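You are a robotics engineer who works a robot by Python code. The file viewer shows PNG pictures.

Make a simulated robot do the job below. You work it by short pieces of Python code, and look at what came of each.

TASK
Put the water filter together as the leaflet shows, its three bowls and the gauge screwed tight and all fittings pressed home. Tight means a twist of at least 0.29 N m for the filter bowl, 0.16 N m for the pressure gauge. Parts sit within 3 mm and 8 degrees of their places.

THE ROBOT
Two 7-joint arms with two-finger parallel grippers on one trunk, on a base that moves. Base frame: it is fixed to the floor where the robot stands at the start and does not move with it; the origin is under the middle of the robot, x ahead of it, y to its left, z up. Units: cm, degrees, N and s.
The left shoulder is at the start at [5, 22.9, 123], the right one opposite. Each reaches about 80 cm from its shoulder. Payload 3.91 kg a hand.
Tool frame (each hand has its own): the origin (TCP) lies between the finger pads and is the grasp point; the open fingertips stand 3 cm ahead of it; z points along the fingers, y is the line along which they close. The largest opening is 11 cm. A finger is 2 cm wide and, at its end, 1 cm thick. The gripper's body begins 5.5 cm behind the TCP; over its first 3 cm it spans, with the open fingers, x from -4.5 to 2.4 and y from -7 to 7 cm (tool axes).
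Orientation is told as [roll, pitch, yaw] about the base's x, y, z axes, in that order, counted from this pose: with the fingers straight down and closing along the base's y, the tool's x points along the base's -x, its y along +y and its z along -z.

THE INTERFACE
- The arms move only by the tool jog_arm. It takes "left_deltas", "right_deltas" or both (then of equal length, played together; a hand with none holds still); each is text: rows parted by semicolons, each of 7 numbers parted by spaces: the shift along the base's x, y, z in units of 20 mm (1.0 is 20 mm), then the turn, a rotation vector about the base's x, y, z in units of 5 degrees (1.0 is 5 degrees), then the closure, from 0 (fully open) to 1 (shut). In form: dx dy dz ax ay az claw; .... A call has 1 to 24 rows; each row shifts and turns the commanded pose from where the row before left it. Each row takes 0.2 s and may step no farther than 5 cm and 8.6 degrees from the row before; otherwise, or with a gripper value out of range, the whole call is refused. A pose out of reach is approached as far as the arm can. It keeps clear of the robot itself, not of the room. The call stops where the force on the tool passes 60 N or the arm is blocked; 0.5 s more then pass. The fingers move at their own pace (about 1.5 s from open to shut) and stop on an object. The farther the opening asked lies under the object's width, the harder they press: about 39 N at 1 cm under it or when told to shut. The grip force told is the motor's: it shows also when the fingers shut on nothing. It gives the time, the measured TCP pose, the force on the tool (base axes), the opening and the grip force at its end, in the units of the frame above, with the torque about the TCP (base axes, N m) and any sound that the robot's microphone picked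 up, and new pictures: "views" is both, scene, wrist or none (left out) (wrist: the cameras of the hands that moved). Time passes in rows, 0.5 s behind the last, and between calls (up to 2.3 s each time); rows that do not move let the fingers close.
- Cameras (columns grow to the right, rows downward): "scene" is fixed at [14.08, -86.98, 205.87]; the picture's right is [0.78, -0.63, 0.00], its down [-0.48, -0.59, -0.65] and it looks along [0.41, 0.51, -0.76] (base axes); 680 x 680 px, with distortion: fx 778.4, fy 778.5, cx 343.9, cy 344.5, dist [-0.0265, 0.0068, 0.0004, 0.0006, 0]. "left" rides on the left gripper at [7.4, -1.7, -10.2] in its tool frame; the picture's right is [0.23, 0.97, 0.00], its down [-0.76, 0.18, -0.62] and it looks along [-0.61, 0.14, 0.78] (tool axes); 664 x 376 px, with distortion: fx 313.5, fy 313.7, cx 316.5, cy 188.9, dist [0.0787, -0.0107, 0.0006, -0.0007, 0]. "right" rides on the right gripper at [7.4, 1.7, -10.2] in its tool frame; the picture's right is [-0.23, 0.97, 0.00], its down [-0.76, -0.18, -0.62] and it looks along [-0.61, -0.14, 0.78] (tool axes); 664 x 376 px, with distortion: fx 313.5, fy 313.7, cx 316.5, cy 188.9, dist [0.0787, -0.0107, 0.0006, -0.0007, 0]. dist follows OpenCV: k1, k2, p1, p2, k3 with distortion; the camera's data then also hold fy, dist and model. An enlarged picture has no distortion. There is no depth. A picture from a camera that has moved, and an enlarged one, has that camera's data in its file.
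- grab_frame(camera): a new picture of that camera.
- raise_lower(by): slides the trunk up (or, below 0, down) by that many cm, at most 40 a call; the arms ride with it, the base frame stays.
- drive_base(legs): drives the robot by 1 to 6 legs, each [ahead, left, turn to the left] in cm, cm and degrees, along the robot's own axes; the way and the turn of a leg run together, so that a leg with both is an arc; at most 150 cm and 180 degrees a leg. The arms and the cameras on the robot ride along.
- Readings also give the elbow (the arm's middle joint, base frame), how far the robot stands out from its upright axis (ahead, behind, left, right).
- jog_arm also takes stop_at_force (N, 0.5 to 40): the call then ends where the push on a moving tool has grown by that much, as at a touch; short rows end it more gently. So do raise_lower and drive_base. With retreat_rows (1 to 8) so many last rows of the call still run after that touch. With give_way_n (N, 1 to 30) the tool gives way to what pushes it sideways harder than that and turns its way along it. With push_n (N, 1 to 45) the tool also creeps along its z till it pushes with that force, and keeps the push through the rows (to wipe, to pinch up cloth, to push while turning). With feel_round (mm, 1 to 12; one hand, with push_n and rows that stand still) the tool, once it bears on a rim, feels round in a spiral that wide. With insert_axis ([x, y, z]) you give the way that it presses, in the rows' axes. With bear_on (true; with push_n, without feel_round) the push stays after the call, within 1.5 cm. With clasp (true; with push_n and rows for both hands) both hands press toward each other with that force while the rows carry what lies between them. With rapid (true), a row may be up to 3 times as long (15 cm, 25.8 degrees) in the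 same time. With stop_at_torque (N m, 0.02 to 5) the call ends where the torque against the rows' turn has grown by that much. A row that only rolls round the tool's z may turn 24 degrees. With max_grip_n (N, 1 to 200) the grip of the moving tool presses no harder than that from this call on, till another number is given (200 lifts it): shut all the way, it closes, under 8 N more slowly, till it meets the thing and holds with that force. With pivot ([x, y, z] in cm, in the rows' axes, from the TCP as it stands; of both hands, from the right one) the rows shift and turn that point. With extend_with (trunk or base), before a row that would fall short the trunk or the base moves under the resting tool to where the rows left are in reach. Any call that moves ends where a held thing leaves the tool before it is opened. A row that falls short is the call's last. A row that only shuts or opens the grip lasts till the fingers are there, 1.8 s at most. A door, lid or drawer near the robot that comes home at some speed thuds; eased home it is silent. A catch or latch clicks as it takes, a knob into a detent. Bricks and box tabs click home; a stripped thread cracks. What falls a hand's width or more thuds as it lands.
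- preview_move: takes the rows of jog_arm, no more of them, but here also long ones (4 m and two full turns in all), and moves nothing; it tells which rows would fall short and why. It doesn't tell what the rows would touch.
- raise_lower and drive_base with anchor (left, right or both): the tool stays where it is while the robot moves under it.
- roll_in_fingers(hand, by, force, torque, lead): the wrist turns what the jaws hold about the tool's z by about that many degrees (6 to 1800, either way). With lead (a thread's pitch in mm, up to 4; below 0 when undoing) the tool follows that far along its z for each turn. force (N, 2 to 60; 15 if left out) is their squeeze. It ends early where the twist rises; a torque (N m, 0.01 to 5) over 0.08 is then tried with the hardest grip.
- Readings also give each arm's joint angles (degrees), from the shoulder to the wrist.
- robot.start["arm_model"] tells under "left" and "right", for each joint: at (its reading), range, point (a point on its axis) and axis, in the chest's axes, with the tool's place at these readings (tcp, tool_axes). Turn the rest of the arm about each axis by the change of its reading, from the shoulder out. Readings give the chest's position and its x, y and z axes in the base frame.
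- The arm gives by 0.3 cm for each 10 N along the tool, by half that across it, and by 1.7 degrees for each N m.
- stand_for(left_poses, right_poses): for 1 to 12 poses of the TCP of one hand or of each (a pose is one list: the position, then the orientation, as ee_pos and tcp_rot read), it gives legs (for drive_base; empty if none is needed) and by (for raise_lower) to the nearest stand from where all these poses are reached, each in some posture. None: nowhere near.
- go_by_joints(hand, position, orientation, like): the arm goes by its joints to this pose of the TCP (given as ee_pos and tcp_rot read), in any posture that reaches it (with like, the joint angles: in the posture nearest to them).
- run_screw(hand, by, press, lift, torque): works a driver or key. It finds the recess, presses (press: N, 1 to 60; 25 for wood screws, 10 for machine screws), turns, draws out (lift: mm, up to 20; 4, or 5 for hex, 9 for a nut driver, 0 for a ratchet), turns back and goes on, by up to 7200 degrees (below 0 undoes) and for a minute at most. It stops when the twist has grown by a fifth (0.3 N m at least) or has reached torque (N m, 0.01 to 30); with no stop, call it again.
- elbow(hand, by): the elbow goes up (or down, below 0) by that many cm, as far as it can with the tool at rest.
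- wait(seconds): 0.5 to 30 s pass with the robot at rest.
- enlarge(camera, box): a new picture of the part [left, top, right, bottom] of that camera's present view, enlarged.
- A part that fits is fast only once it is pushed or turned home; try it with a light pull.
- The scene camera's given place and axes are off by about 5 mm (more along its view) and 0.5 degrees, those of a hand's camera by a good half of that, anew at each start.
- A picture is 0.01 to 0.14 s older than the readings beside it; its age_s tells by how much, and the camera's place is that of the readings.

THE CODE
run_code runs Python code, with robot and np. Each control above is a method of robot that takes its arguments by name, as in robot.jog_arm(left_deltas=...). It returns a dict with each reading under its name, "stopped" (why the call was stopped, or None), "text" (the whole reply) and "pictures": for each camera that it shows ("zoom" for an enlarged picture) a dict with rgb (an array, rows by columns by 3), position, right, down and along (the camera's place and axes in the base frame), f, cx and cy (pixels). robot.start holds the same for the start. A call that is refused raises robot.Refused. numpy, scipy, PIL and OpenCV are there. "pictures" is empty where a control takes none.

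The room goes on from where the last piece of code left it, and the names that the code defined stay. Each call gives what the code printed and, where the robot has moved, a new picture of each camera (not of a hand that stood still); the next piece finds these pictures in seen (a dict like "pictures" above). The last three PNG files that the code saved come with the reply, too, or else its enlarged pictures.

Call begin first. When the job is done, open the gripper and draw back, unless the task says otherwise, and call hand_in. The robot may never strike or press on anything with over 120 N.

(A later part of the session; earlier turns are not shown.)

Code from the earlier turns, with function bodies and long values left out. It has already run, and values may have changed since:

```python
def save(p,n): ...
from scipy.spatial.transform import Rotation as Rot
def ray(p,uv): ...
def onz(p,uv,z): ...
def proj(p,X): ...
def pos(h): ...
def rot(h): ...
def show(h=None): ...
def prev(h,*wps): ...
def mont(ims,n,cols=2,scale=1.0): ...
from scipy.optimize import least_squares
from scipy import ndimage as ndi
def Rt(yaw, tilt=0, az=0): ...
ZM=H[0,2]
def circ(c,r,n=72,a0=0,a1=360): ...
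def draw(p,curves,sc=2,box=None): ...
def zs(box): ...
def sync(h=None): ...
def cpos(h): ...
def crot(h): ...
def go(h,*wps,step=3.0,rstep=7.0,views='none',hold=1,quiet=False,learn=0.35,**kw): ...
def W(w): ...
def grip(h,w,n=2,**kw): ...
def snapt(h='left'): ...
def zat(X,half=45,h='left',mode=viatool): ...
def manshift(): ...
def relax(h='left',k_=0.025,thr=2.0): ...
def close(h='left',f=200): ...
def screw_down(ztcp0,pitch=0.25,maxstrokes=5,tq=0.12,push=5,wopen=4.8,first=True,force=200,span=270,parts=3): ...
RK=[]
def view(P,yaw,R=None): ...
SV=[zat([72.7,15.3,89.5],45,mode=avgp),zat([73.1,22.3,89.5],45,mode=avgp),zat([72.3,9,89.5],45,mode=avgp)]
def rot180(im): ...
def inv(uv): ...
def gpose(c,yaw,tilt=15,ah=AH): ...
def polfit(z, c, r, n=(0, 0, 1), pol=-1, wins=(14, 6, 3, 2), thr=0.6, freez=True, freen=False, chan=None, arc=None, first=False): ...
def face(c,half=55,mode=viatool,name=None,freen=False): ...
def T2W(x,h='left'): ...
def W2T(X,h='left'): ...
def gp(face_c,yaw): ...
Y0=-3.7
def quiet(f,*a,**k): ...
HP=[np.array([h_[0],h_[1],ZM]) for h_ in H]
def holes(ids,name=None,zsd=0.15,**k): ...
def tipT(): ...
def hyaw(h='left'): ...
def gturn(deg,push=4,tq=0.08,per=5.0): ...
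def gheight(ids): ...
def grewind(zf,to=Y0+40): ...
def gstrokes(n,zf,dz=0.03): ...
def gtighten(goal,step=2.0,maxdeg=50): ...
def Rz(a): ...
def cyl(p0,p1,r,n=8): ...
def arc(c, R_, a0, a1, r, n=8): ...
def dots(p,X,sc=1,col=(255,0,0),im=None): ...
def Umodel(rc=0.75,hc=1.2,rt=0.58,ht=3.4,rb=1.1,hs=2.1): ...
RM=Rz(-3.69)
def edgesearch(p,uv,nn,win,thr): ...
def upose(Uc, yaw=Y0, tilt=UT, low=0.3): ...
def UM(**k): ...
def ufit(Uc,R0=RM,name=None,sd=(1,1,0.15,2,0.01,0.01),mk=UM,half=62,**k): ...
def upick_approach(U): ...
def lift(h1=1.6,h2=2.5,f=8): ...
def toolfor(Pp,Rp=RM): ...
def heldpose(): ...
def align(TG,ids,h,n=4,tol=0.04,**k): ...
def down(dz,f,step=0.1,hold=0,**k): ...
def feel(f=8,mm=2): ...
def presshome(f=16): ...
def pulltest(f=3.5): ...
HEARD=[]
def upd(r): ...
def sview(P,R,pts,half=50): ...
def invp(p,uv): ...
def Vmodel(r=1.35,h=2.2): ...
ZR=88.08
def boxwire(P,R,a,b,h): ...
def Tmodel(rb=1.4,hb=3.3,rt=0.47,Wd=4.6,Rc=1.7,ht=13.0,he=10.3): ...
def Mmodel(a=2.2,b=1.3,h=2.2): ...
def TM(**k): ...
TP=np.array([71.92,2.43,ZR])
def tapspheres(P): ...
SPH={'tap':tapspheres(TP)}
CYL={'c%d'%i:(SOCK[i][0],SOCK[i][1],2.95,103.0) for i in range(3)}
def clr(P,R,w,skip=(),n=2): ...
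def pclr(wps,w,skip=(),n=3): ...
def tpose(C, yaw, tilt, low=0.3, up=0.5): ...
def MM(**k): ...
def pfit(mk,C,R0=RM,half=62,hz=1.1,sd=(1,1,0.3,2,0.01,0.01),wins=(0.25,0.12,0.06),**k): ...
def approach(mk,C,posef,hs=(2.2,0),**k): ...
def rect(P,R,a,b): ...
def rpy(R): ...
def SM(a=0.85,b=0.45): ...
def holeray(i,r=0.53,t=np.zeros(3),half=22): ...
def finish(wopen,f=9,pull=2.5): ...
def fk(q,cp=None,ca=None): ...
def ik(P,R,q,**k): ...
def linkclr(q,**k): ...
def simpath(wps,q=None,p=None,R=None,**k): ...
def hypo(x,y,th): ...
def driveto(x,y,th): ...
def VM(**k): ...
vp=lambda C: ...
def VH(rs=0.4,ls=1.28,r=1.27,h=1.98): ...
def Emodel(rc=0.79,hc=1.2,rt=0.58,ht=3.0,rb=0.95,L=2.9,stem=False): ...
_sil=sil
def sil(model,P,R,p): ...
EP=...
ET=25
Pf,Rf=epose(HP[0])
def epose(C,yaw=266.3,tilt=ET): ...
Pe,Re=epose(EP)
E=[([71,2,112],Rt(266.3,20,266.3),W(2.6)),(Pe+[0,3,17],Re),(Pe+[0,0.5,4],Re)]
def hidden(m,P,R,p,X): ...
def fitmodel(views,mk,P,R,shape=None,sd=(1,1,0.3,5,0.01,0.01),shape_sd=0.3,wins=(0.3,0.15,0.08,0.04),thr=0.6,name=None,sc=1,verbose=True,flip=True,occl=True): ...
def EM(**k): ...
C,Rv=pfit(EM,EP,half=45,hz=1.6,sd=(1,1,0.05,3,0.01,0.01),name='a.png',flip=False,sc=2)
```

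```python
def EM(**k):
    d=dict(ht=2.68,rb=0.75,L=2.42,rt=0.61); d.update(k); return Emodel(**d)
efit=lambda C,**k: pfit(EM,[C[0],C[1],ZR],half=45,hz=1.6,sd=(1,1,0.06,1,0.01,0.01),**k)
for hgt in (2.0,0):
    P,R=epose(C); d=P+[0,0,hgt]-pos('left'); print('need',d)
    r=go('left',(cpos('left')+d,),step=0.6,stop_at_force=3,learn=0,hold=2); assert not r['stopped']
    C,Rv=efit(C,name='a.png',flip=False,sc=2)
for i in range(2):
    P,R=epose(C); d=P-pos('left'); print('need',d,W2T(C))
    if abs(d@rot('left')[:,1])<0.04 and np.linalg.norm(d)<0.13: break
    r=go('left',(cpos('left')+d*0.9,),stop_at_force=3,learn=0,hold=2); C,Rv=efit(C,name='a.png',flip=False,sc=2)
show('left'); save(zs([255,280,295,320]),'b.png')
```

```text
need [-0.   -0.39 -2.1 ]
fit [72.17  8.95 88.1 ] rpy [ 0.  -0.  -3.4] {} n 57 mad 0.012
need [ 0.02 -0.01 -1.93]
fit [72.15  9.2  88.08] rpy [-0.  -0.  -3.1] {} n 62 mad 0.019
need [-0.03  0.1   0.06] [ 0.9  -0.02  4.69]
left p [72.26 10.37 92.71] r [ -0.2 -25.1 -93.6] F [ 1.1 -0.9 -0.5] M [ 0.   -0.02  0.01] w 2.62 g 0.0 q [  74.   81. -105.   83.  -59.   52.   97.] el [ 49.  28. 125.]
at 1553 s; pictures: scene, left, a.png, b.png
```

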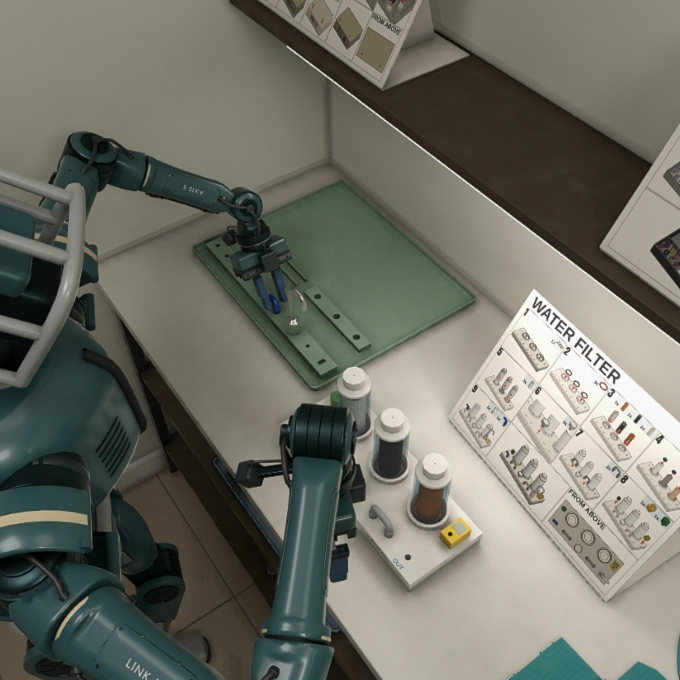

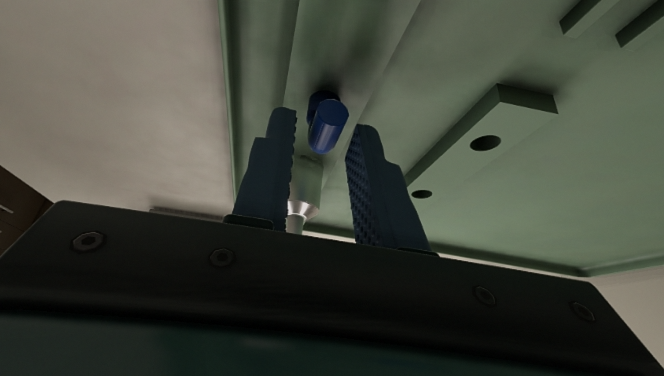

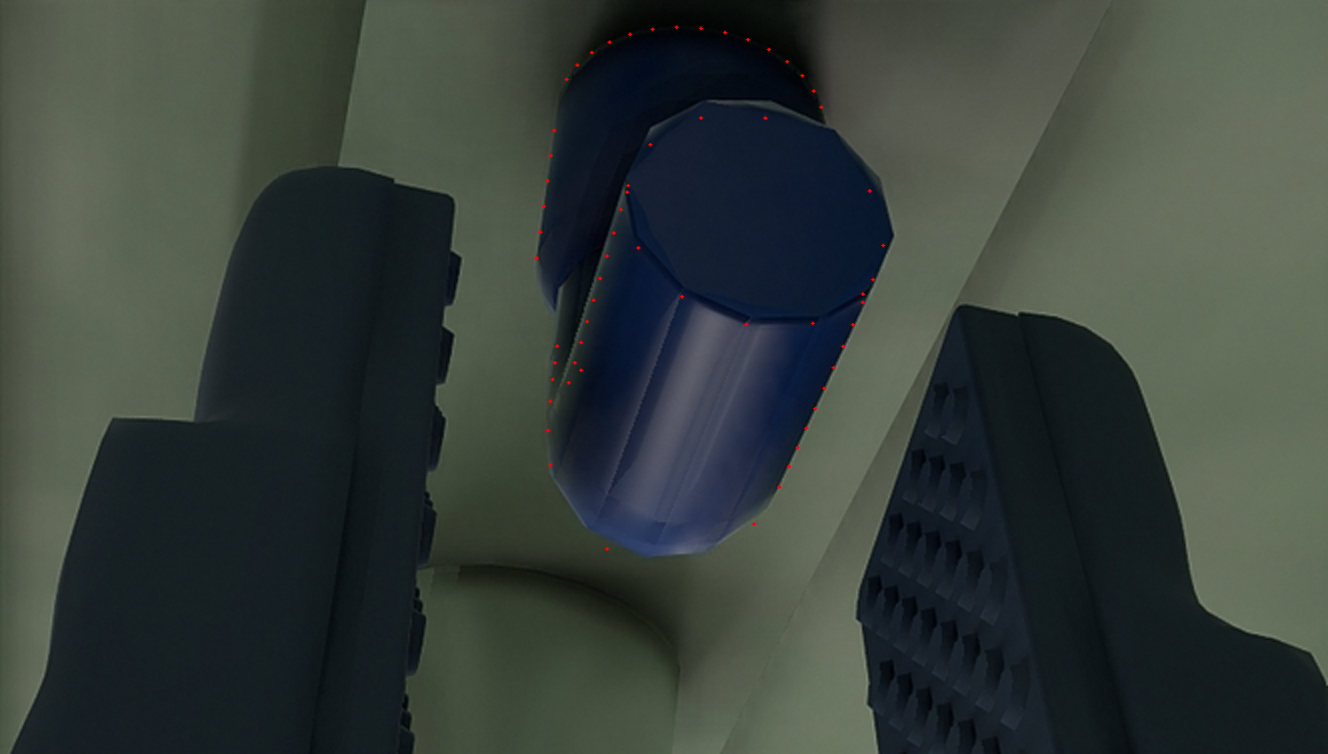

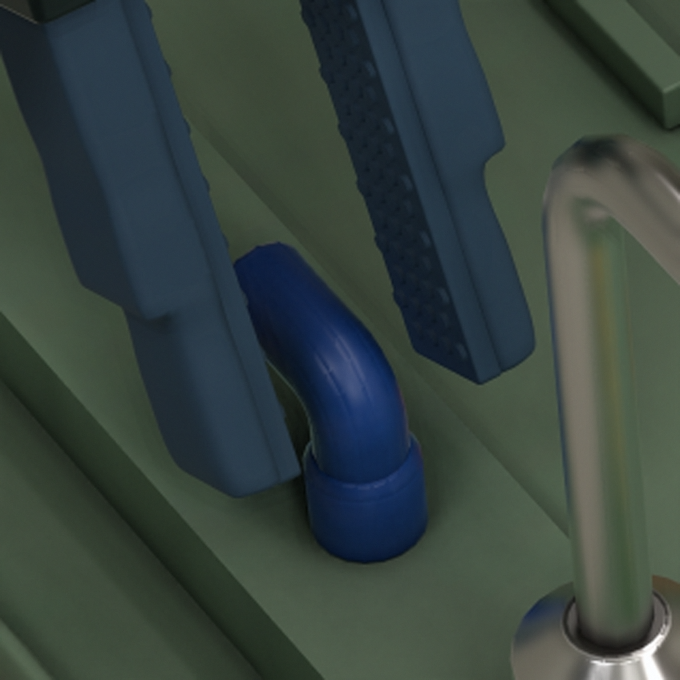

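```python
go('left',(cpos('left')+[-0.02,0.03,0.03],),learn=0,hold=1)
close(f=200); show('left'); TL0=W2T(EP); print('by map',TL0)
z0=zat(EP+[0,0,1.4],40)
r=lift(1.7,1.3); assert not r['stopped']
def EH(rs=0.5,ls=1.33,rc=0.79,rt=0.61,L=2.45,ht=2.68):
    a=np.radians(np.arange(0,360,30))
    return {'tubes':cyl([0,0,-ls+0.2],[0,0,-0.6],rs,10)+cyl([0,0,0.1],[0,0,0.9],rc,6)+cyl([0,1.7,ht],[0,L-0.05,ht],rt,5),'rims':[([0,0,0],rc,'near'),([0,0,-ls+0.1],rs-0.02,'near')],'pts':[([rt*np.cos(x),L,ht+rt*np.sin(x)],[np.cos(x),0,np.sin(x)]) for x in a]}
z=zat(T2W(TL0)+[0,0,0.6],40)
C,Rv=fitmodel([z],EH,T2W(TL0),RM,shape=dict(ls=1.33,L=2.45,ht=2.68),shape_sd=0.05,sd=(0.15,0.15,0.15,1,1,1),wins=(0.15,0.08,0.05),name='a.png',flip=False,sc=2); print(W2T(C))
z2=zat(EP+[0,0,1.6],45); mont([z0['rgb'],draw(z2,[circ(EP,0.53)],1)],'b.png',2); save(zs([255,275,295,315]),'c.png')
```

```text
left p [72.42 10.32 92.77] r [ -0.2 -25.1 -93.6] F [-0.3  0.8  0.7] M [ 0.   -0.01  0.  ] w 1.18 g 38.6 q [  74.   81. -105.   82.  -59.   52.   96.] el [ 49.  28. 125.]
by map [ 0.75 -0.06  4.82]
left p [72.43 10.22 94.43] r [ -0.3 -25.1 -93.6] F [-0.6 -0.7 -0.3] M [ 0.01  0.01 -0.01] w 1.18 g 39.2 q [  75.   82. -104.   84.  -61.   55.   98.] el [ 49.  29. 126.]
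left p [72.38 10.23 95.84] r [ -0.2 -25.1 -93.6] F [ 1.   0.4 -0.3] M [-0.02  0.02 -0.02] w 1.18 g 39.5 q [  76.   83. -103.   86.  -62.   57.  100.] el [ 48.  29. 126.]
fit [72.22  8.9  91.14] rpy [-0.6  0.9 -3.9] {'ls': 1.31, 'L': 2.46, 'ht': 2.68} n 75 mad 0.011
[ 0.78 -0.06  4.82]
at 1557 s; pictures: scene, left, a.png, b.png, c.png
```

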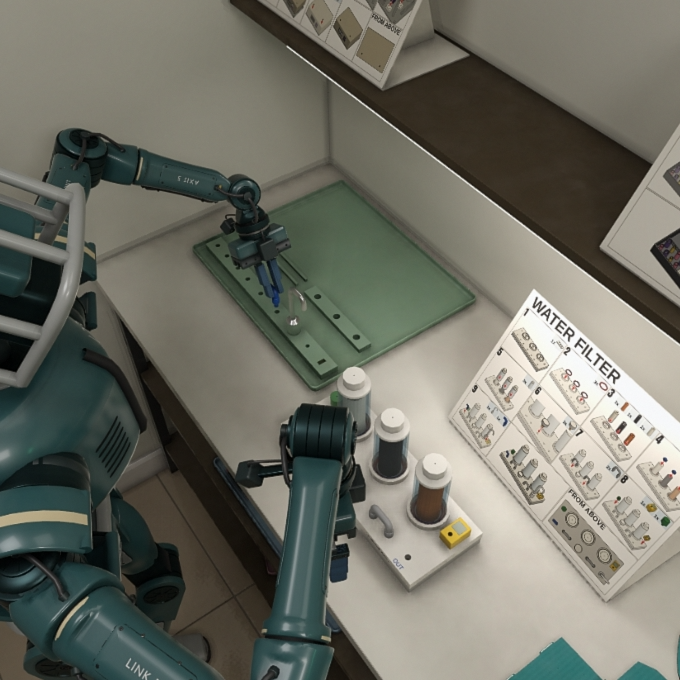

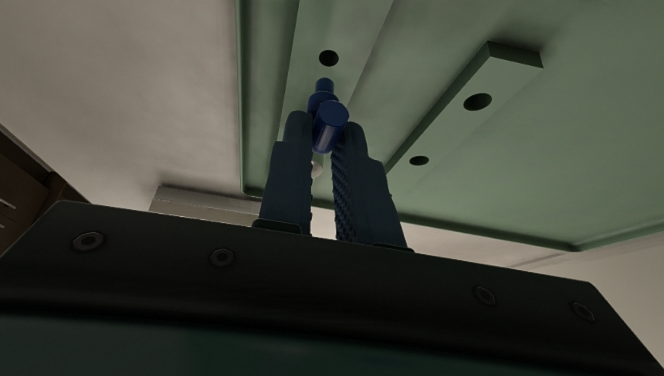

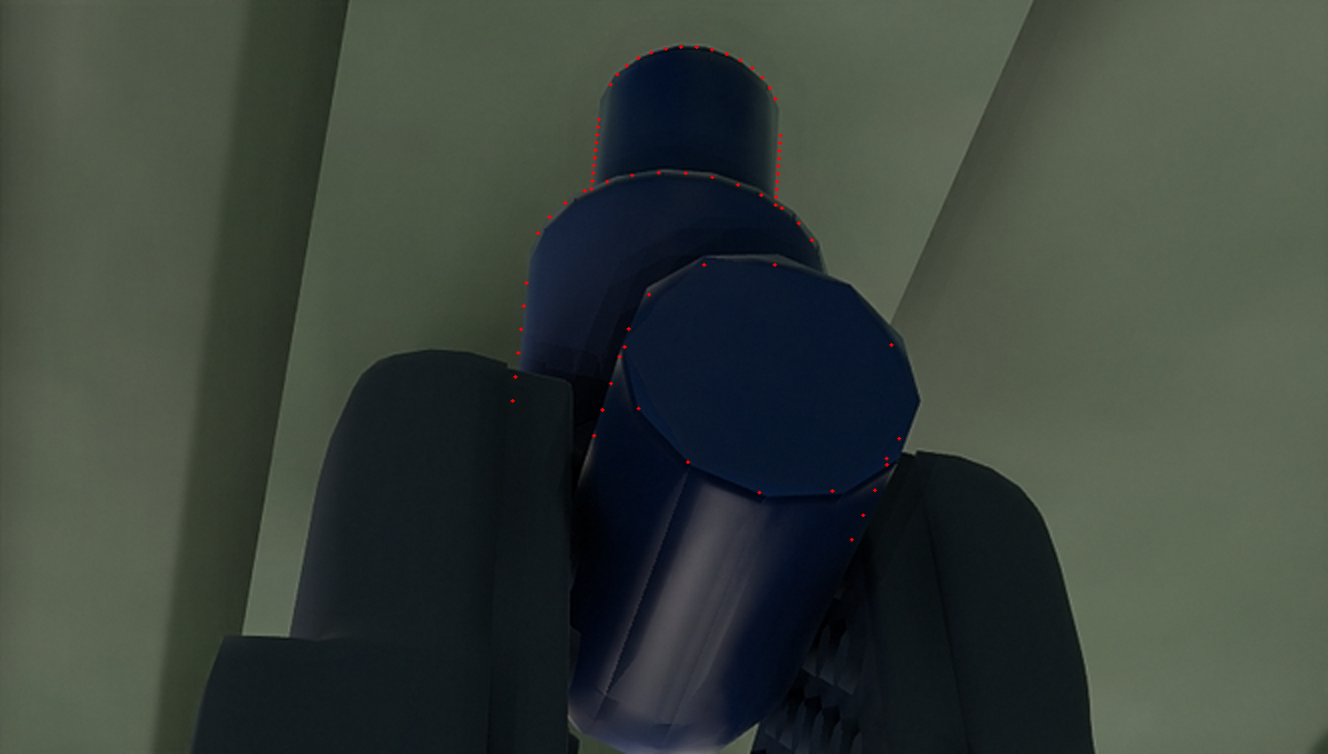

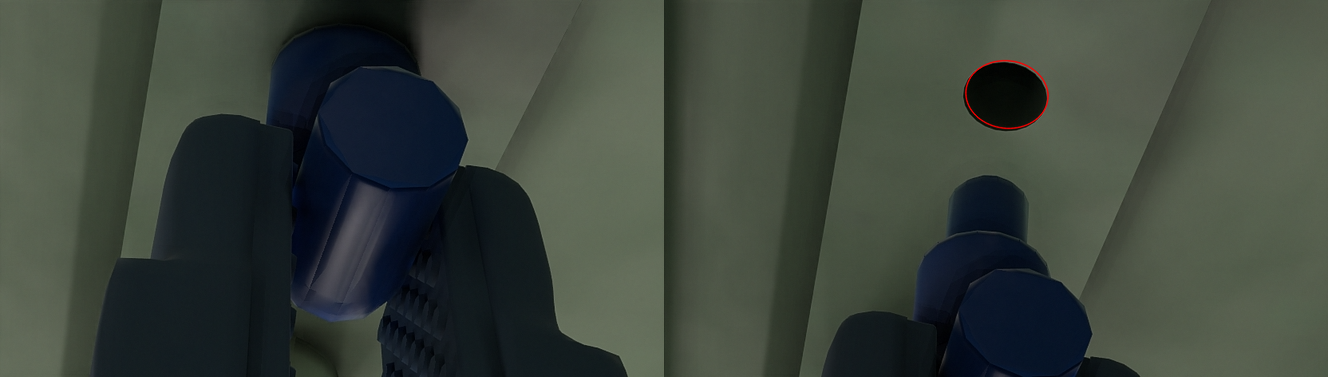

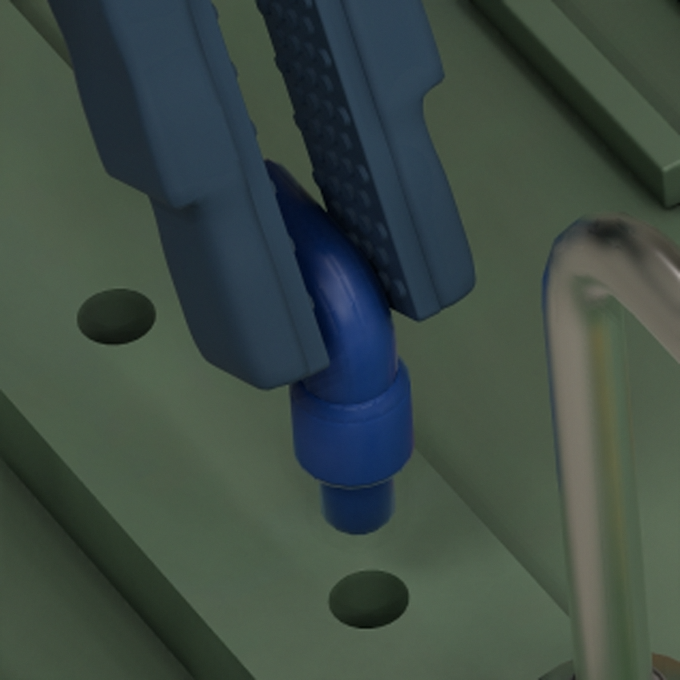

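```python
HELD={'TL':W2T(C),'RL':rot('left').T@Rv}; del CYL['elbow']
r=go('left',(cpos('left')+[0,1.5,16.5],),step=2)
r=driveto(12.5,-26,-25.4)
TG=HP[0].copy(); P,R=toolfor(TG)
B=[([62,-8,111],R),(P+[0,2.5,14],R),(P+[0,0.5,6],R),(P+[0,0,3.2],R)]
print(prev('left',*B,(P,R))); print(pclr(B+[(P,R)],1.3,n=4)); simpath(B+[(P,R)]);
```

```text
None (array([ 12.6 , -25.66, 127.87]), np.float64(-25.124886265229296))
left p [ 68.91   1.22 112.33] r [ -0.2 -25.1 -93.3] F [-0.7 -0.3  0.5] M [0.   0.   0.01] w 1.18 g 38.9 q [ 89.  91. -86.  91. -67.  84. 111.] el [ 42.  20. 128.]
right p [ 37.66 -59.61 119.37] r [ -0.1   0.1 -25.2] F [-0.2  0.6  0.5] M [0.   0.01 0.  ] w 11.0 g 0.0 q [  94.   53.  -74.  120.  -77.  106. -110.] el [ 16. -79. 130.]
every row is in reach
[(1.1, 'body', 'c0', (58, -18, 94)), (2.2, 'body', 'k0', (58, -18, 94)), (7.7, 'finger', 'tap', (68, 0, 112))]
[ 62.  -8. 111.] q [ 88.  92. -87. 115. -72.  73. 132.] limit margin 29 elbow [ 41.  21. 128.] (21.7, 'wristhub', 'tap')
[ 58. -15. 108.] q [ 85.  85. -89. 125. -81.  65. 149.] limit margin 19 elbow [ 44.  19. 127.] (20.0, 'wristhub', 'k0')
[ 58. -17. 100.] q [ 77.  79. -96. 121. -91.  53. 151.] limit margin 19 elbow [ 47.  17. 126.] (12.9, 'wristhub', 'k0')
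[ 58. -18.  98.] q [ 74.  76. -98. 119. -94.  49. 152.] limit margin 20 elbow [ 47.  16. 125.] (10.8, 'wristhub', 'k0')
[ 58. -18.  94.] q [  71.   74. -101.  116.  -97.   44.  151.] limit margin 21 elbow [ 48.  15. 124.] (9.0, 'wristhub', 'c0')
at 1561 s; pictures: scene, right, left
```

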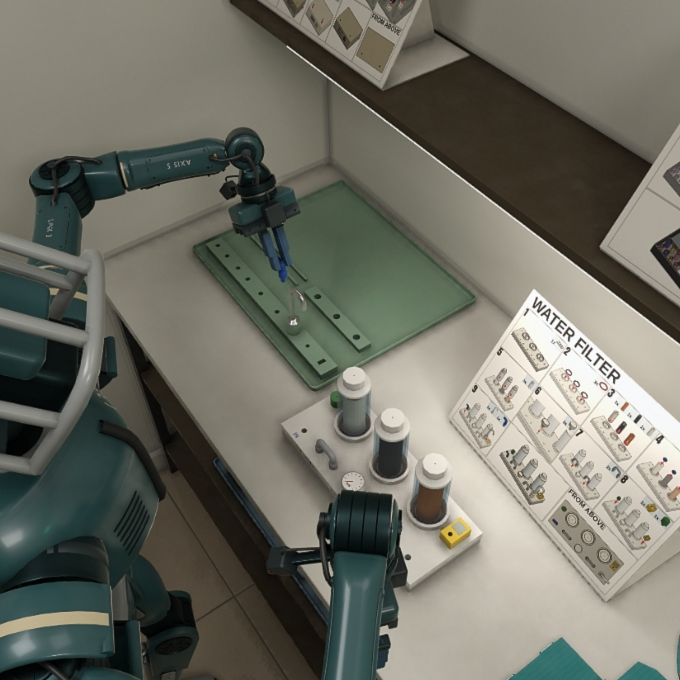

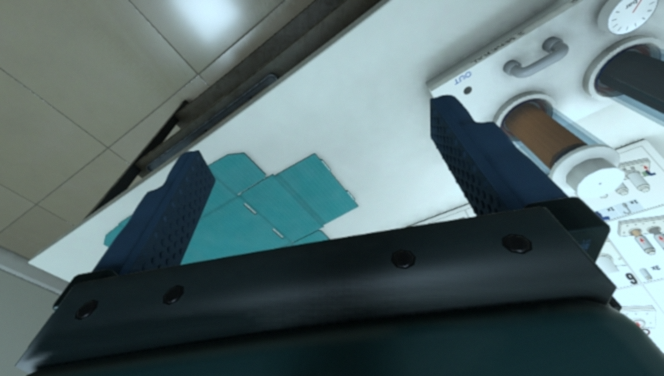

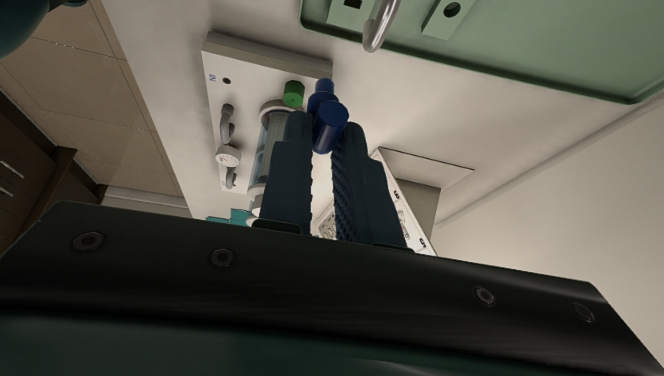

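```python
r=go('left',*B[:2],step=2); r=go('left',*B[2:],step=1.2,stop_at_force=4,hold=2); go('left',(None,),hold=1); show('left')
if len(HP)==9: HP.append(HP[7]+[0,0,1.99])
_holeray2=holeray
def holeray(i,r=0.53,t=np.zeros(3),half=22):
    if i!=9: return _holeray2(i,r,t,half)
    z=zat(HP[9],22); g=ndi.gaussian_filter(z['rgb'].astype(float).sum(2),2.0); u=proj(z,HP[9]).round().astype(int); w=30
    sub=g[max(u[1]-w,0):u[1]+w,max(u[0]-w,0):u[0]+w]; m=sub<(sub.min()+np.median(sub))/2; lab,_=ndi.label(m); j=np.unravel_index(np.argmin(sub),sub.shape); yy,xx=np.nonzero(lab==lab[j])
    uv=np.array([xx.mean()+max(u[0]-w,0),yy.mean()+max(u[1]-w,0)]); o,v=ray(z,uv); return o,v,onz(z,uv,HP[9][2]),z
t=holes([0,9],'b.png',zsd=0.07); save(snapt(),'a.png')
z=zat(T2W(HELD['TL'])+[0,0,0.6],40)
C,Rv=fitmodel([z],lambda:EH(ls=1.31,L=2.46),*heldpose(),sd=(0.1,0.1,0.1,1,1,1),wins=(0.12,0.08,0.05)); print(W2T(C),HELD['TL'])
```

```text
left p [ 58.2  -18.15  97.61] r [  0.9 -24.4 -93.7] F [0.  0.6 0.1] M [0.06 0.01 0.01] w 1.18 g 39.0 q [ 70.  76. -95. 119. -95.  49. 152.] el [ 48.  16. 125.]
manifold offset [-0.04 -0.02  0.02] res [0.004, 0.003]
fit [ 58.14 -19.44  92.9 ] rpy [-0.   0.  -3.2] {} n 72 mad 0.013
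[ 0.78 -0.05  4.82] [ 0.78 -0.06  4.82]
at 1569 s; pictures: scene, left, b.png, a.png
```

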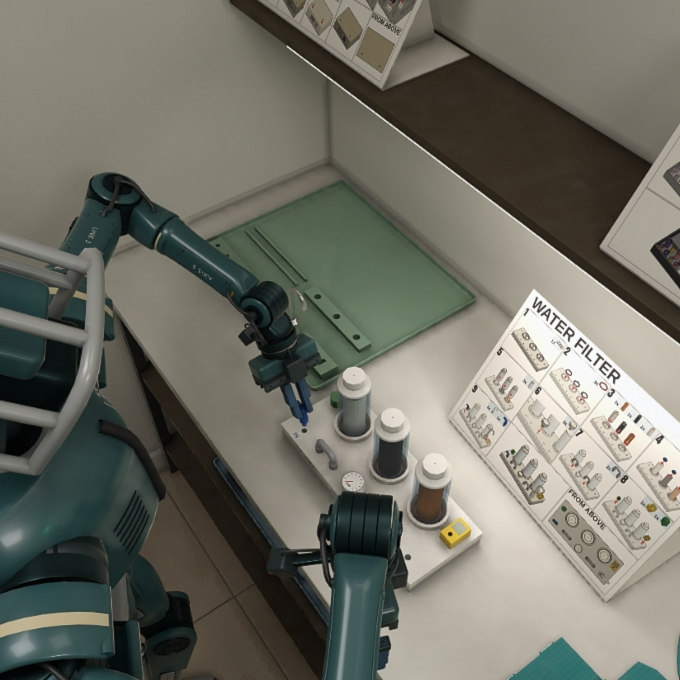

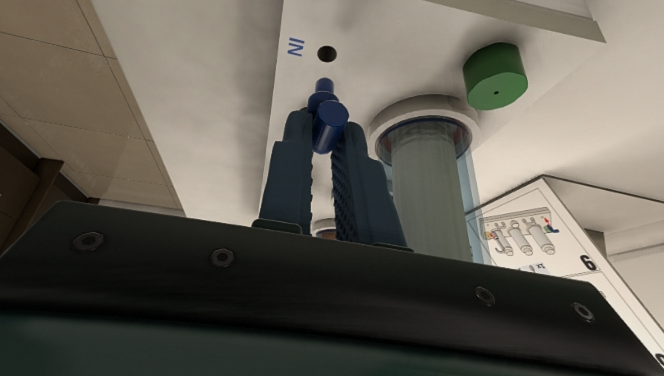

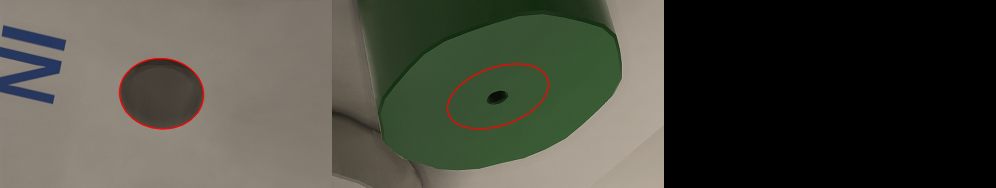

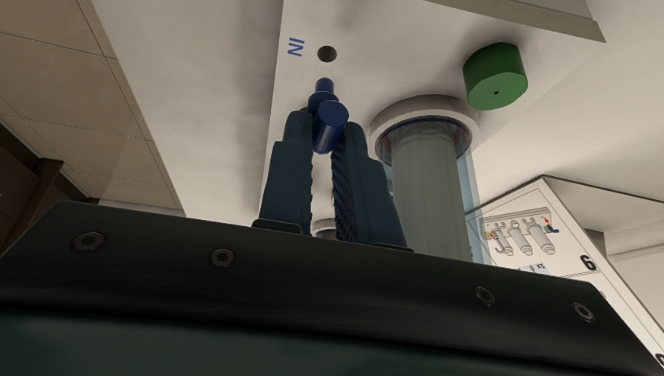

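```python
t,d=align(TG,[0,9],2.4,n=4,tol=0.035,zsd=0.07)
r=down(0.85,3,step=0.25)
z1=zat(TG+[0,0,0.6],28)
r=down(2.0,4)
z2=zat(TG+[0,0,0.6],28); mont([z1['rgb'],z2['rgb']],'a.png',2); save(zs([280,400,330,450]),'b.png')
```

```text
need [-0.04  0.16 -0.82] offset [-0.04 -0.02  0.02]
need [-0.01  0.03 -0.04] offset [0.02 0.07 0.01]
left p [ 58.14 -17.89  95.79] r [  0.9 -24.4 -93.7] F [ 0.6  1.  -0.9] M [-0.01 -0.02  0.  ] w 1.18 g 39.2 q [ 68.  75. -96. 117. -96.  47. 151.] el [ 48.  16. 124.]
  part rel [-0.06  0.08  1.42]
  ** SOUND heard: snap
  >> heard: snap | stopped in row 18 (left hand): the force on the tool changed by as much as was asked; the commanded pose now lies on the row's line, as far along as the tool got
left p [ 58.1  -17.92  94.47] r [  1.  -24.5 -93.8] F [-0.5  0.6  1.1] M [-0.01 -0.05  0.06] w 1.18 g 39.1 q [ 67.  74. -96. 116. -98.  45. 151.] el [ 48.  15. 124.]
  part rel [-0.09  0.04  0.1 ]
at 1575 s; pictures: scene, left, a.png, b.png
```

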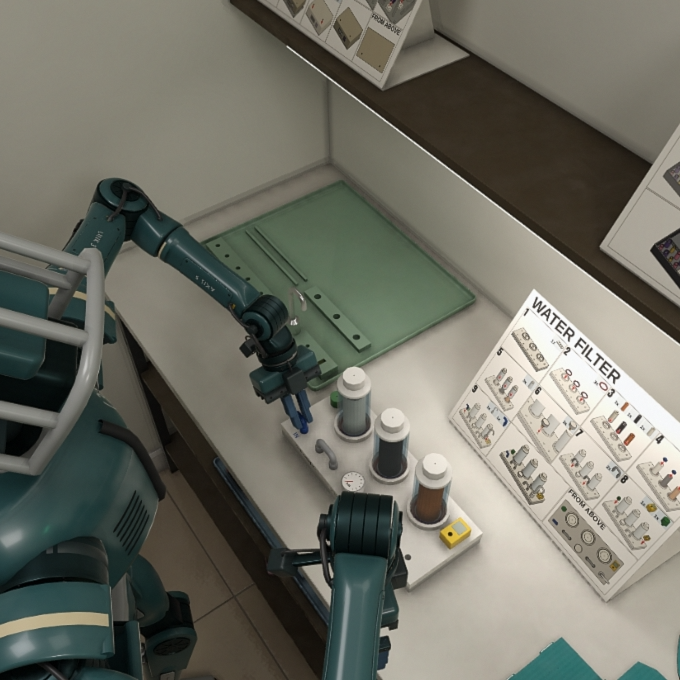

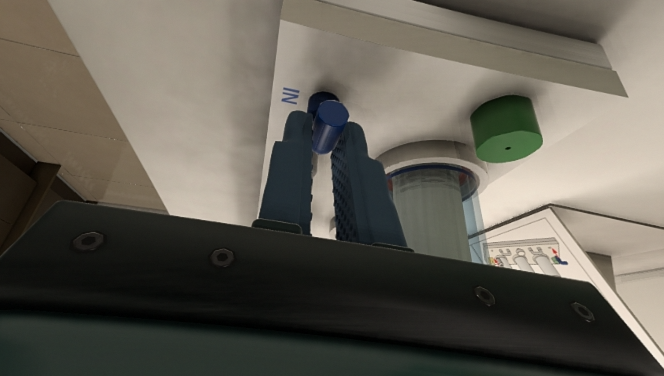

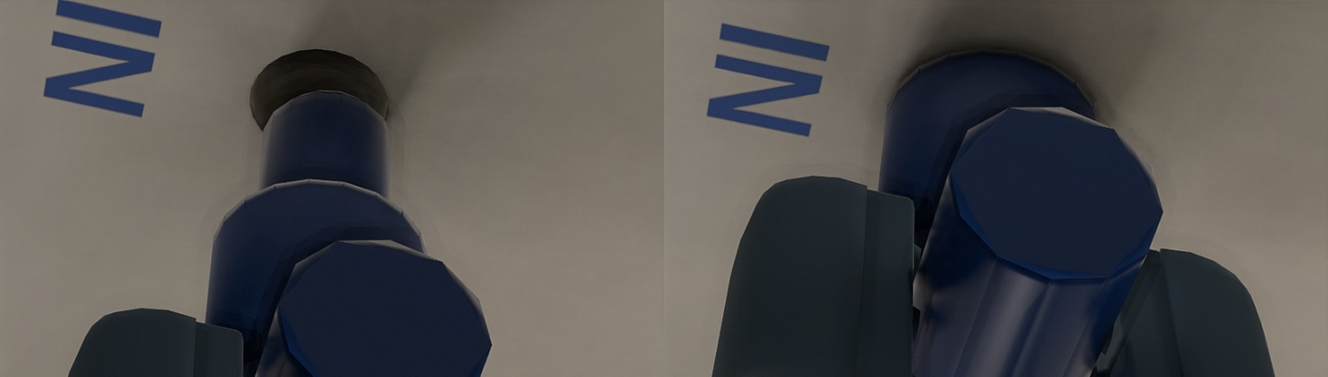

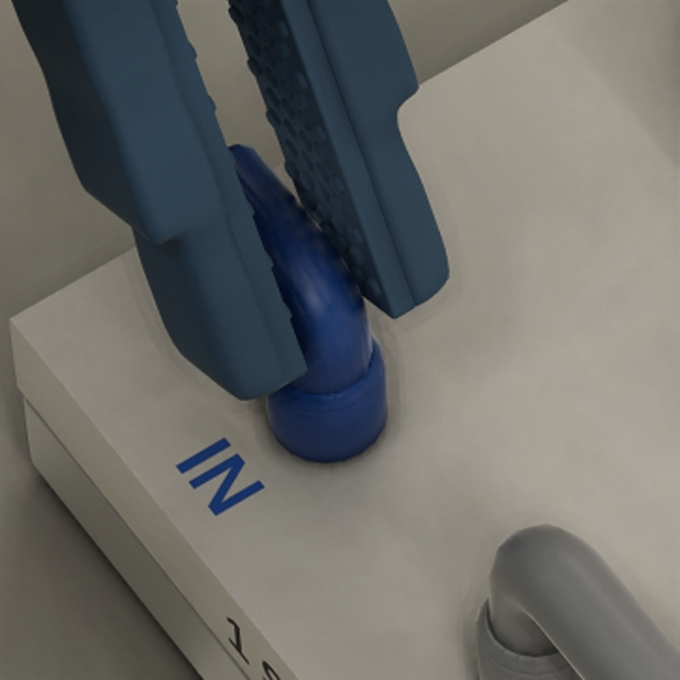

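```python
finish(2.6,f=8)
r=go('left',(cpos('left')+[0,0.5,4],),step=0.8,stop_at_force=4,hold=2,learn=0)
t=quiet(holes,[9],zsd=0.01); C,Rv=pfit(EM,TG,half=45,hz=1.6,sd=(1,1,0.1,3,1,1),name='a.png',flip=False); print(C-TG,t)
CYL['elbow']=(TG[0],TG[1]+0.8,1.8,ZM+3.4)
B=[([58,-14,108],None),([62,-10,112],Rt(255,12,255))]
print(pclr([(b[0],b[1] if b[1] is not None else crot('left')) for b in B],2.6)); r=go('left',*B,step=2); show('left'); print(HEARD)
save(zs([275,385,345,455]),'b.png')
tp=lambda C,yaw=Y0:tpose(C,yaw,40,low=0.8,up=0.5)
Pt,Rt_=tp(TP); Po,Ro=tp(HP[6])
print(Pt,Po,clr(Pt,Rt_,3.9,n=3)); S0_=SPH['tap']; SPH['tap']=tapspheres(HP[6]); print(clr(Po,Ro,3.9,n=5)); SPH['tap']=S0_
A=[([63,-8,113],Rt(180,0,0)),([64,-5,113],Rt(100,0,0)),([64,-2,113],Rt(20,0,0)),([62.5,3,107],Rt(Y0,15,Y0)),([63,3,100],Rt(Y0,32,Y0)),(Pt-5*Rt_[:,2],Rt_),(Pt,Rt_),(Pt+[0,0,5],Rt_)]
print(pclr(A,3.9)); simpath(A);
```

```text
>> stopped in row 7 (left hand): the force on the tool changed by as much as was asked; the commanded pose now lies on the row's line, as far along as the tool got
left p [ 58.13 -17.93  94.47] r [  0.5 -24.3 -93.8] F [-4.2 -0.8 -0.1] M [-0.05 -0.01  0.1 ] w 1.18 g 39.0 q [ 67.  74. -96. 116. -97.  45. 150.] el [ 48.  15. 124.]
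  part rel [-0.11  0.05  0.1 ]
  ** SOUND heard: pop
  >> heard: pop
pull 0.32 [0.38, 0.56, -1.51, -0.83, -0.2, -0.1, -0.69, -0.84, 0.03, -0.47] moved [0.11 0.22 0.22]
  rest [-0.17, -0.17, -0.25]
left p [ 58.23 -17.7   94.69] r [  0.6 -24.2 -94. ] F [0.3 0.2 0.7] M [0.01 0.03 0.  ] w 1.18 g 38.6 q [ 67.  74. -96. 116. -97.  46. 150.] el [ 48.  15. 124.]
sounds [(1580.5, 'heard: pop')]
fit [ 58.12 -19.07  89.74] rpy [-0.2 -0.4 -3. ] {} n 55 mad 0.013
[-0.01  0.18  0.08] [-0.02  0.13  0.  ]
[(4.1, 'body', 'k0', (58, -17, 100)), (4.1, 'finger', 'elbow', (58, -17, 100)), (4.7, 'finger', 'c0', (58, -16, 102))]
left p [ 62.17  -9.99 112.07] r [  -0.1  -11.7 -105. ] F [-0.5 -0.5 -0.4] M [0.01 0.   0.  ] w 2.57 g 0.1 q [ 83.  82. -78. 114. -80.  88. 132.] el [ 45.  18. 128.]
[(1473.6, 'heard: snap'), (1528.4, 'heard: snap'), (1575.5, 'heard: snap'), (1580.5, 'heard: pop')]
[70.41  2.53 91.82] [ 54.7  -49.09  93.4 ] [(0.6, 'finger', 'tap'), (1.1, 'body', 'tap'), (2.3, 'cam', 'deck')]
[(0.6, 'finger', 'tap'), (0.6, 'finger', 'u5'), (1.1, 'body', 'tap'), (3.0, 'finger', 's2'), (3.0, 'housing', 'tap')]
[(0.6, 'finger', 'tap', (69, 3, 93)), (11.0, 'finger', 'c0', (62, -10, 112)), (11.0, 'finger', 'k0', (62, -10, 112))]
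[ 63.  -8. 113.] q [ 85.  79. -77. 115. -88.  98.  60.] limit margin 17 elbow [ 47.  17. 128.] (24.1, 'wristhub', 'k0')
[ 64.  -5. 113.] q [ 84.  83. -77. 112. -88.  97. -26.] limit margin 17 elbow [ 45.  18. 128.] (24.5, 'wristhub', 'k0')
[ 64.  -2. 113.] q [  84.   87.  -76.  111.  -88.   97. -111.] limit margin 18 elbow [ 43.  19. 128.] (24.9, 'wristhub', 'tap')
[ 62.   3. 107.] q [  77.  104.  -85.  123. -102.   71. -137.] limit margin 21 elbow [ 35.  23. 130.] (21.3, 'wristhub', 'tap')
[ 63.   3. 100.] q [  72.  105. -102.  127. -137.   45. -114.] limit margin 17 elbow [ 34.  23. 130.] (17.3, 'wristhub', 'tap')
[67.  3. 96.] q [  72.   96. -111.  118. -160.   38.  -94.] limit margin 4 elbow [ 39.  22. 128.] (12.3, 'wristhub', 'tap')
[70.  3. 92.] q [  71.   87. -114.  107. -164.   34.  -88.] limit margin 0 elbow [ 43.  20. 126.] (7.8, 'wristhub', 'tap')
[70.  3. 97.] q [  76.   93. -110.  113. -152.   38. -102.] limit margin 6 elbow [ 40.  21. 128.] (8.9, 'wristhub', 'tap')
at 1592 s; pictures: scene, left, a.png, b.png
```

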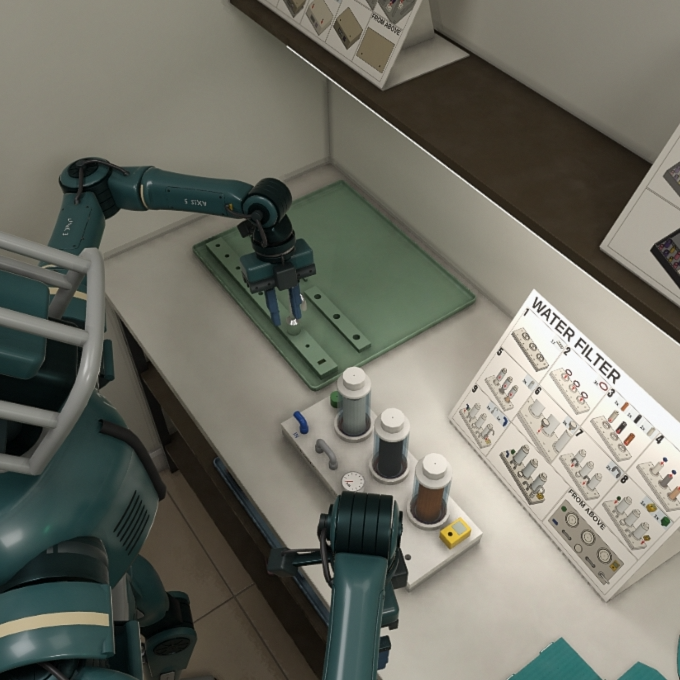

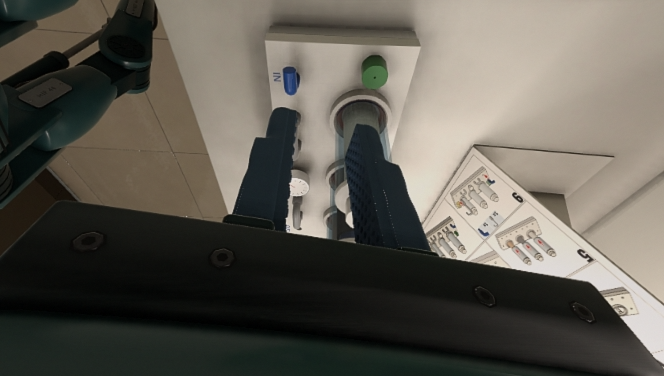

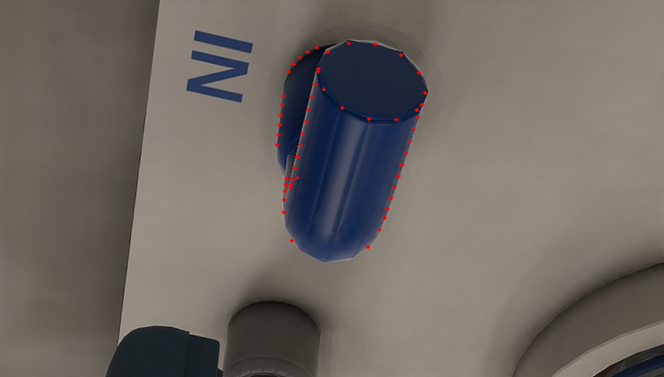

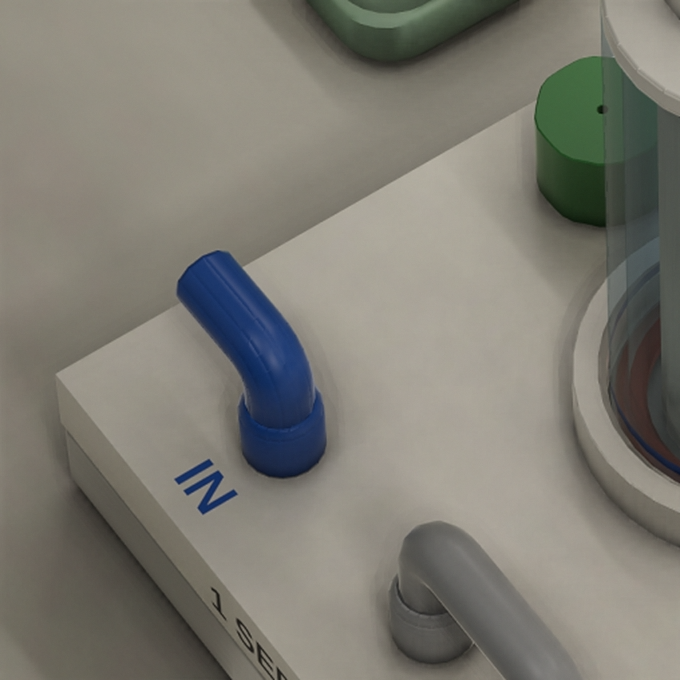

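```python
del CYL['elbow']
Pf,Rf=epose(HP[0])
B=[([59,-14,109],Rf),(Pf+[0,0.5,4],Rf)]
print(prev('left',*B,(Pf,Rf)),pclr(B+[(Pf,Rf)],2.6))
r=go('left',B[0],step=2); r=go('left',B[1],step=1.3,stop_at_force=4,hold=2); go('left',(None,),hold=1)
efit=lambda C,**k: pfit(EM,[C[0],C[1],ZM],half=45,hz=1.6,sd=(1,1,0.06,1,0.01,0.01),**k)
C,Rv=efit(HP[0])
for hgt in (2.0,0):
    P,R=epose(C*[1,0,1]+HP[0]*[0,1,0]); d=P+[0,0,hgt]-pos('left'); print('need',d)
    r=go('left',(cpos('left')+d,),step=0.6,stop_at_force=3,learn=0,hold=2); assert not r['stopped']
    C,Rv=efit(C,name='a.png',flip=False,sc=1)
for i in range(3):
    P,R=epose(C*[1,0,1]+HP[0]*[0,1,0]); d=P-pos('left'); print('need',d,W2T(C))
    if abs(d@rot('left')[:,1])<0.035 and np.linalg.norm(d)<0.15: break
    r=go('left',(cpos('left')+d*0.9,),stop_at_force=3,learn=0,hold=2); C,Rv=efit(C,name='a.png',flip=False,sc=1)
show('left'); save(zs([280,400,330,450]),'b.png')
```

```text
every row is in reach [(1.1, 'body', 'c0', (58, -18, 94)), (2.2, 'body', 'k0', (58, -18, 94))]
fit [ 58.19 -19.14  89.67] rpy [-0. -0. -3.] {} n 57 mad 0.019
need [-0.13 -0.53 -1.95]
fit [ 58.17 -19.31  89.66] rpy [-0.  -0.  -3.1] {} n 58 mad 0.016
need [-0.03  0.12 -1.98]
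fit [ 58.07 -19.22  89.66] rpy [-0.  -0.  -3.1] {} n 60 mad 0.011
need [ 0.11 -0.17 -0.12] [0.75 0.13 4.96]
fit [ 58.1  -19.23  89.64] rpy [-0.  -0.  -2.8] {} n 62 mad 0.017
need [0.02 0.16 0.06] [0.96 0.02 4.66]
fit [ 58.18 -19.26  89.66] rpy [-0.  -0.  -2.9] {} n 63 mad 0.016
need [ 0.03 -0.02 -0.01] [0.8  0.04 4.81]
left p [ 58.23 -17.96  94.36] r [ -0.2 -24.9 -93.4] F [0.  0.6 0. ] M [-0.01  0.    0.04] w 2.57 g 0.1 q [ 62.  74. -91. 115. -97.  46. 149.] el [ 48.  16. 123.]
at 1603 s; pictures: scene, left, a.png, b.png
```

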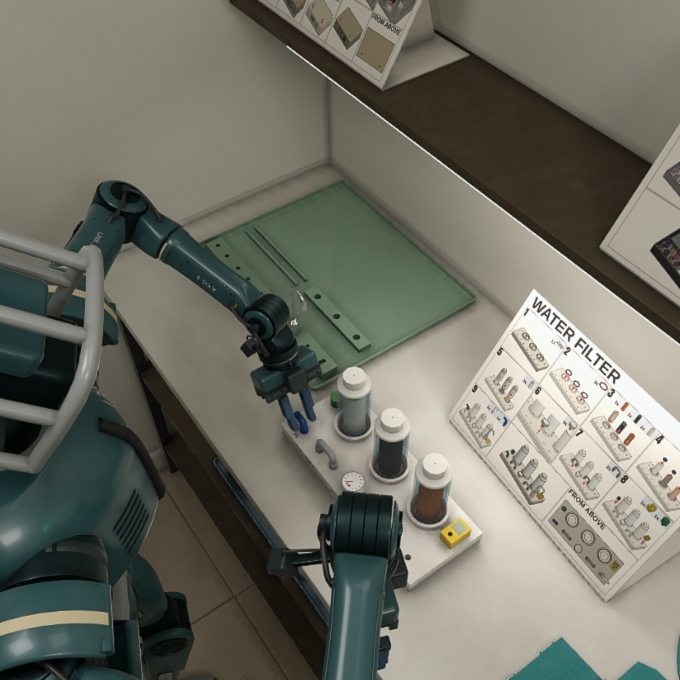

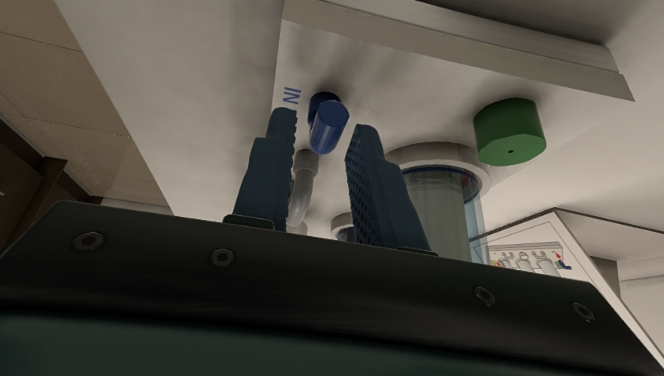

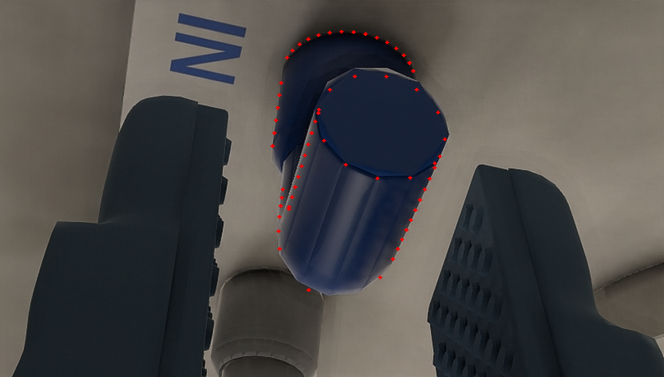

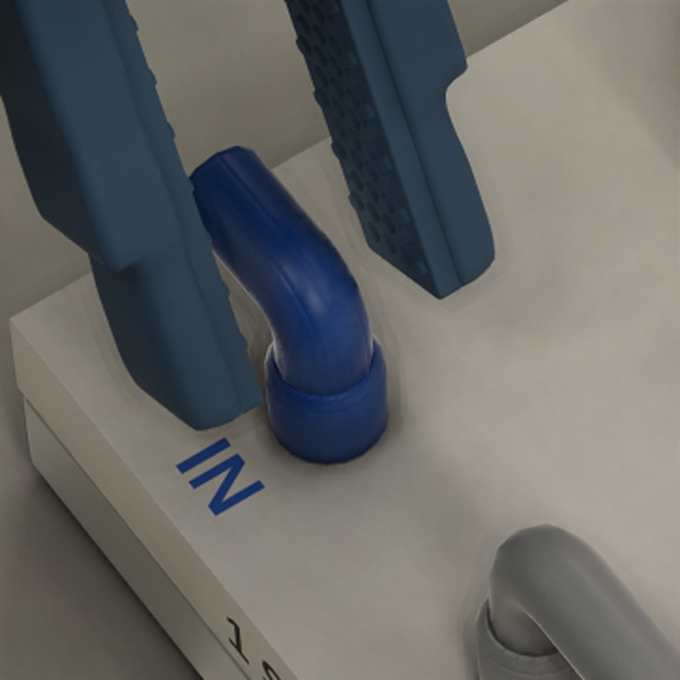

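```python
go('left',(cpos('left')+[0.02,0,0],),learn=0,hold=1)
r=go('left',(None,None,1.0),hold=6,max_grip_n=12,learn=0); show('left'); relax(thr=1.0,k_=0.015)
HELD={'TL':W2T(HP[0]),'RL':rot('left').T@RM}; n0=len(HEARD)
r=go('left',(cpos('left')+[0,0,0.95],),step=0.12,stop_at_force=5,learn=0,hold=2); show('left'); relax(thr=0.8,k_=0.015)
z1=zat(TG+[0,0,0.6],28)
if not r['stopped']:
    r=down(1.5,4,step=0.08); print(HEARD[n0:])
    if HEARD[n0:] and 'snap' in HEARD[-1][1] and 'pop' not in HEARD[-1][1]:
        grip('left',2.6,n=4); sync('left'); show('left')
z2=zat(TG+[0,0,0.6],28); mont([z1['rgb'],z2['rgb']],'a.png',2); print(HEARD[n0:])
```

```text
left p [ 58.35 -17.86  94.35] r [ -0.2 -24.9 -93.4] F [ 0.1 -0.7 -1.6] M [-0.01  0.    0.  ] w 1.26 g 11.7 q [ 62.  74. -91. 115. -96.  46. 149.] el [ 48.  16. 123.]
left p [ 58.18 -17.82  95.4 ] r [ -0.2 -24.9 -93.4] F [0.1 0.5 0. ] M [ 0.01 -0.01 -0.01] w 1.26 g 11.9 q [ 62.  75. -90. 116. -96.  47. 149.] el [ 47.  16. 124.]
  ** SOUND heard: snap
  >> heard: snap | stopped in row 15 (left hand): the force on the tool changed by as much as was asked; the commanded pose now lies on the row's line, as far along as the tool got
left p [ 58.21 -17.91  94.29] r [ -0.1 -24.9 -93.5] F [0.3 1.3 0.6] M [ 0.02  0.05 -0.03] w 1.26 g 11.8 q [ 67.  74. -97. 116. -95.  45. 149.] el [ 48.  15. 124.]
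  part rel [-0.13 -0.05 -0.06]
[(1611.3, 'heard: snap')]
left p [ 58.15 -17.99  94.31] r [ -0.1 -24.9 -93.5] F [-0.7  0.  -0.3] M [-0.02 -0.03  0.02] w 2.57 g 0.1 q [ 68.  74. -97. 116. -96.  45. 150.] el [ 48.  15. 123.]
[(1611.3, 'heard: snap')]
at 1613 s; pictures: scene, a.png
```

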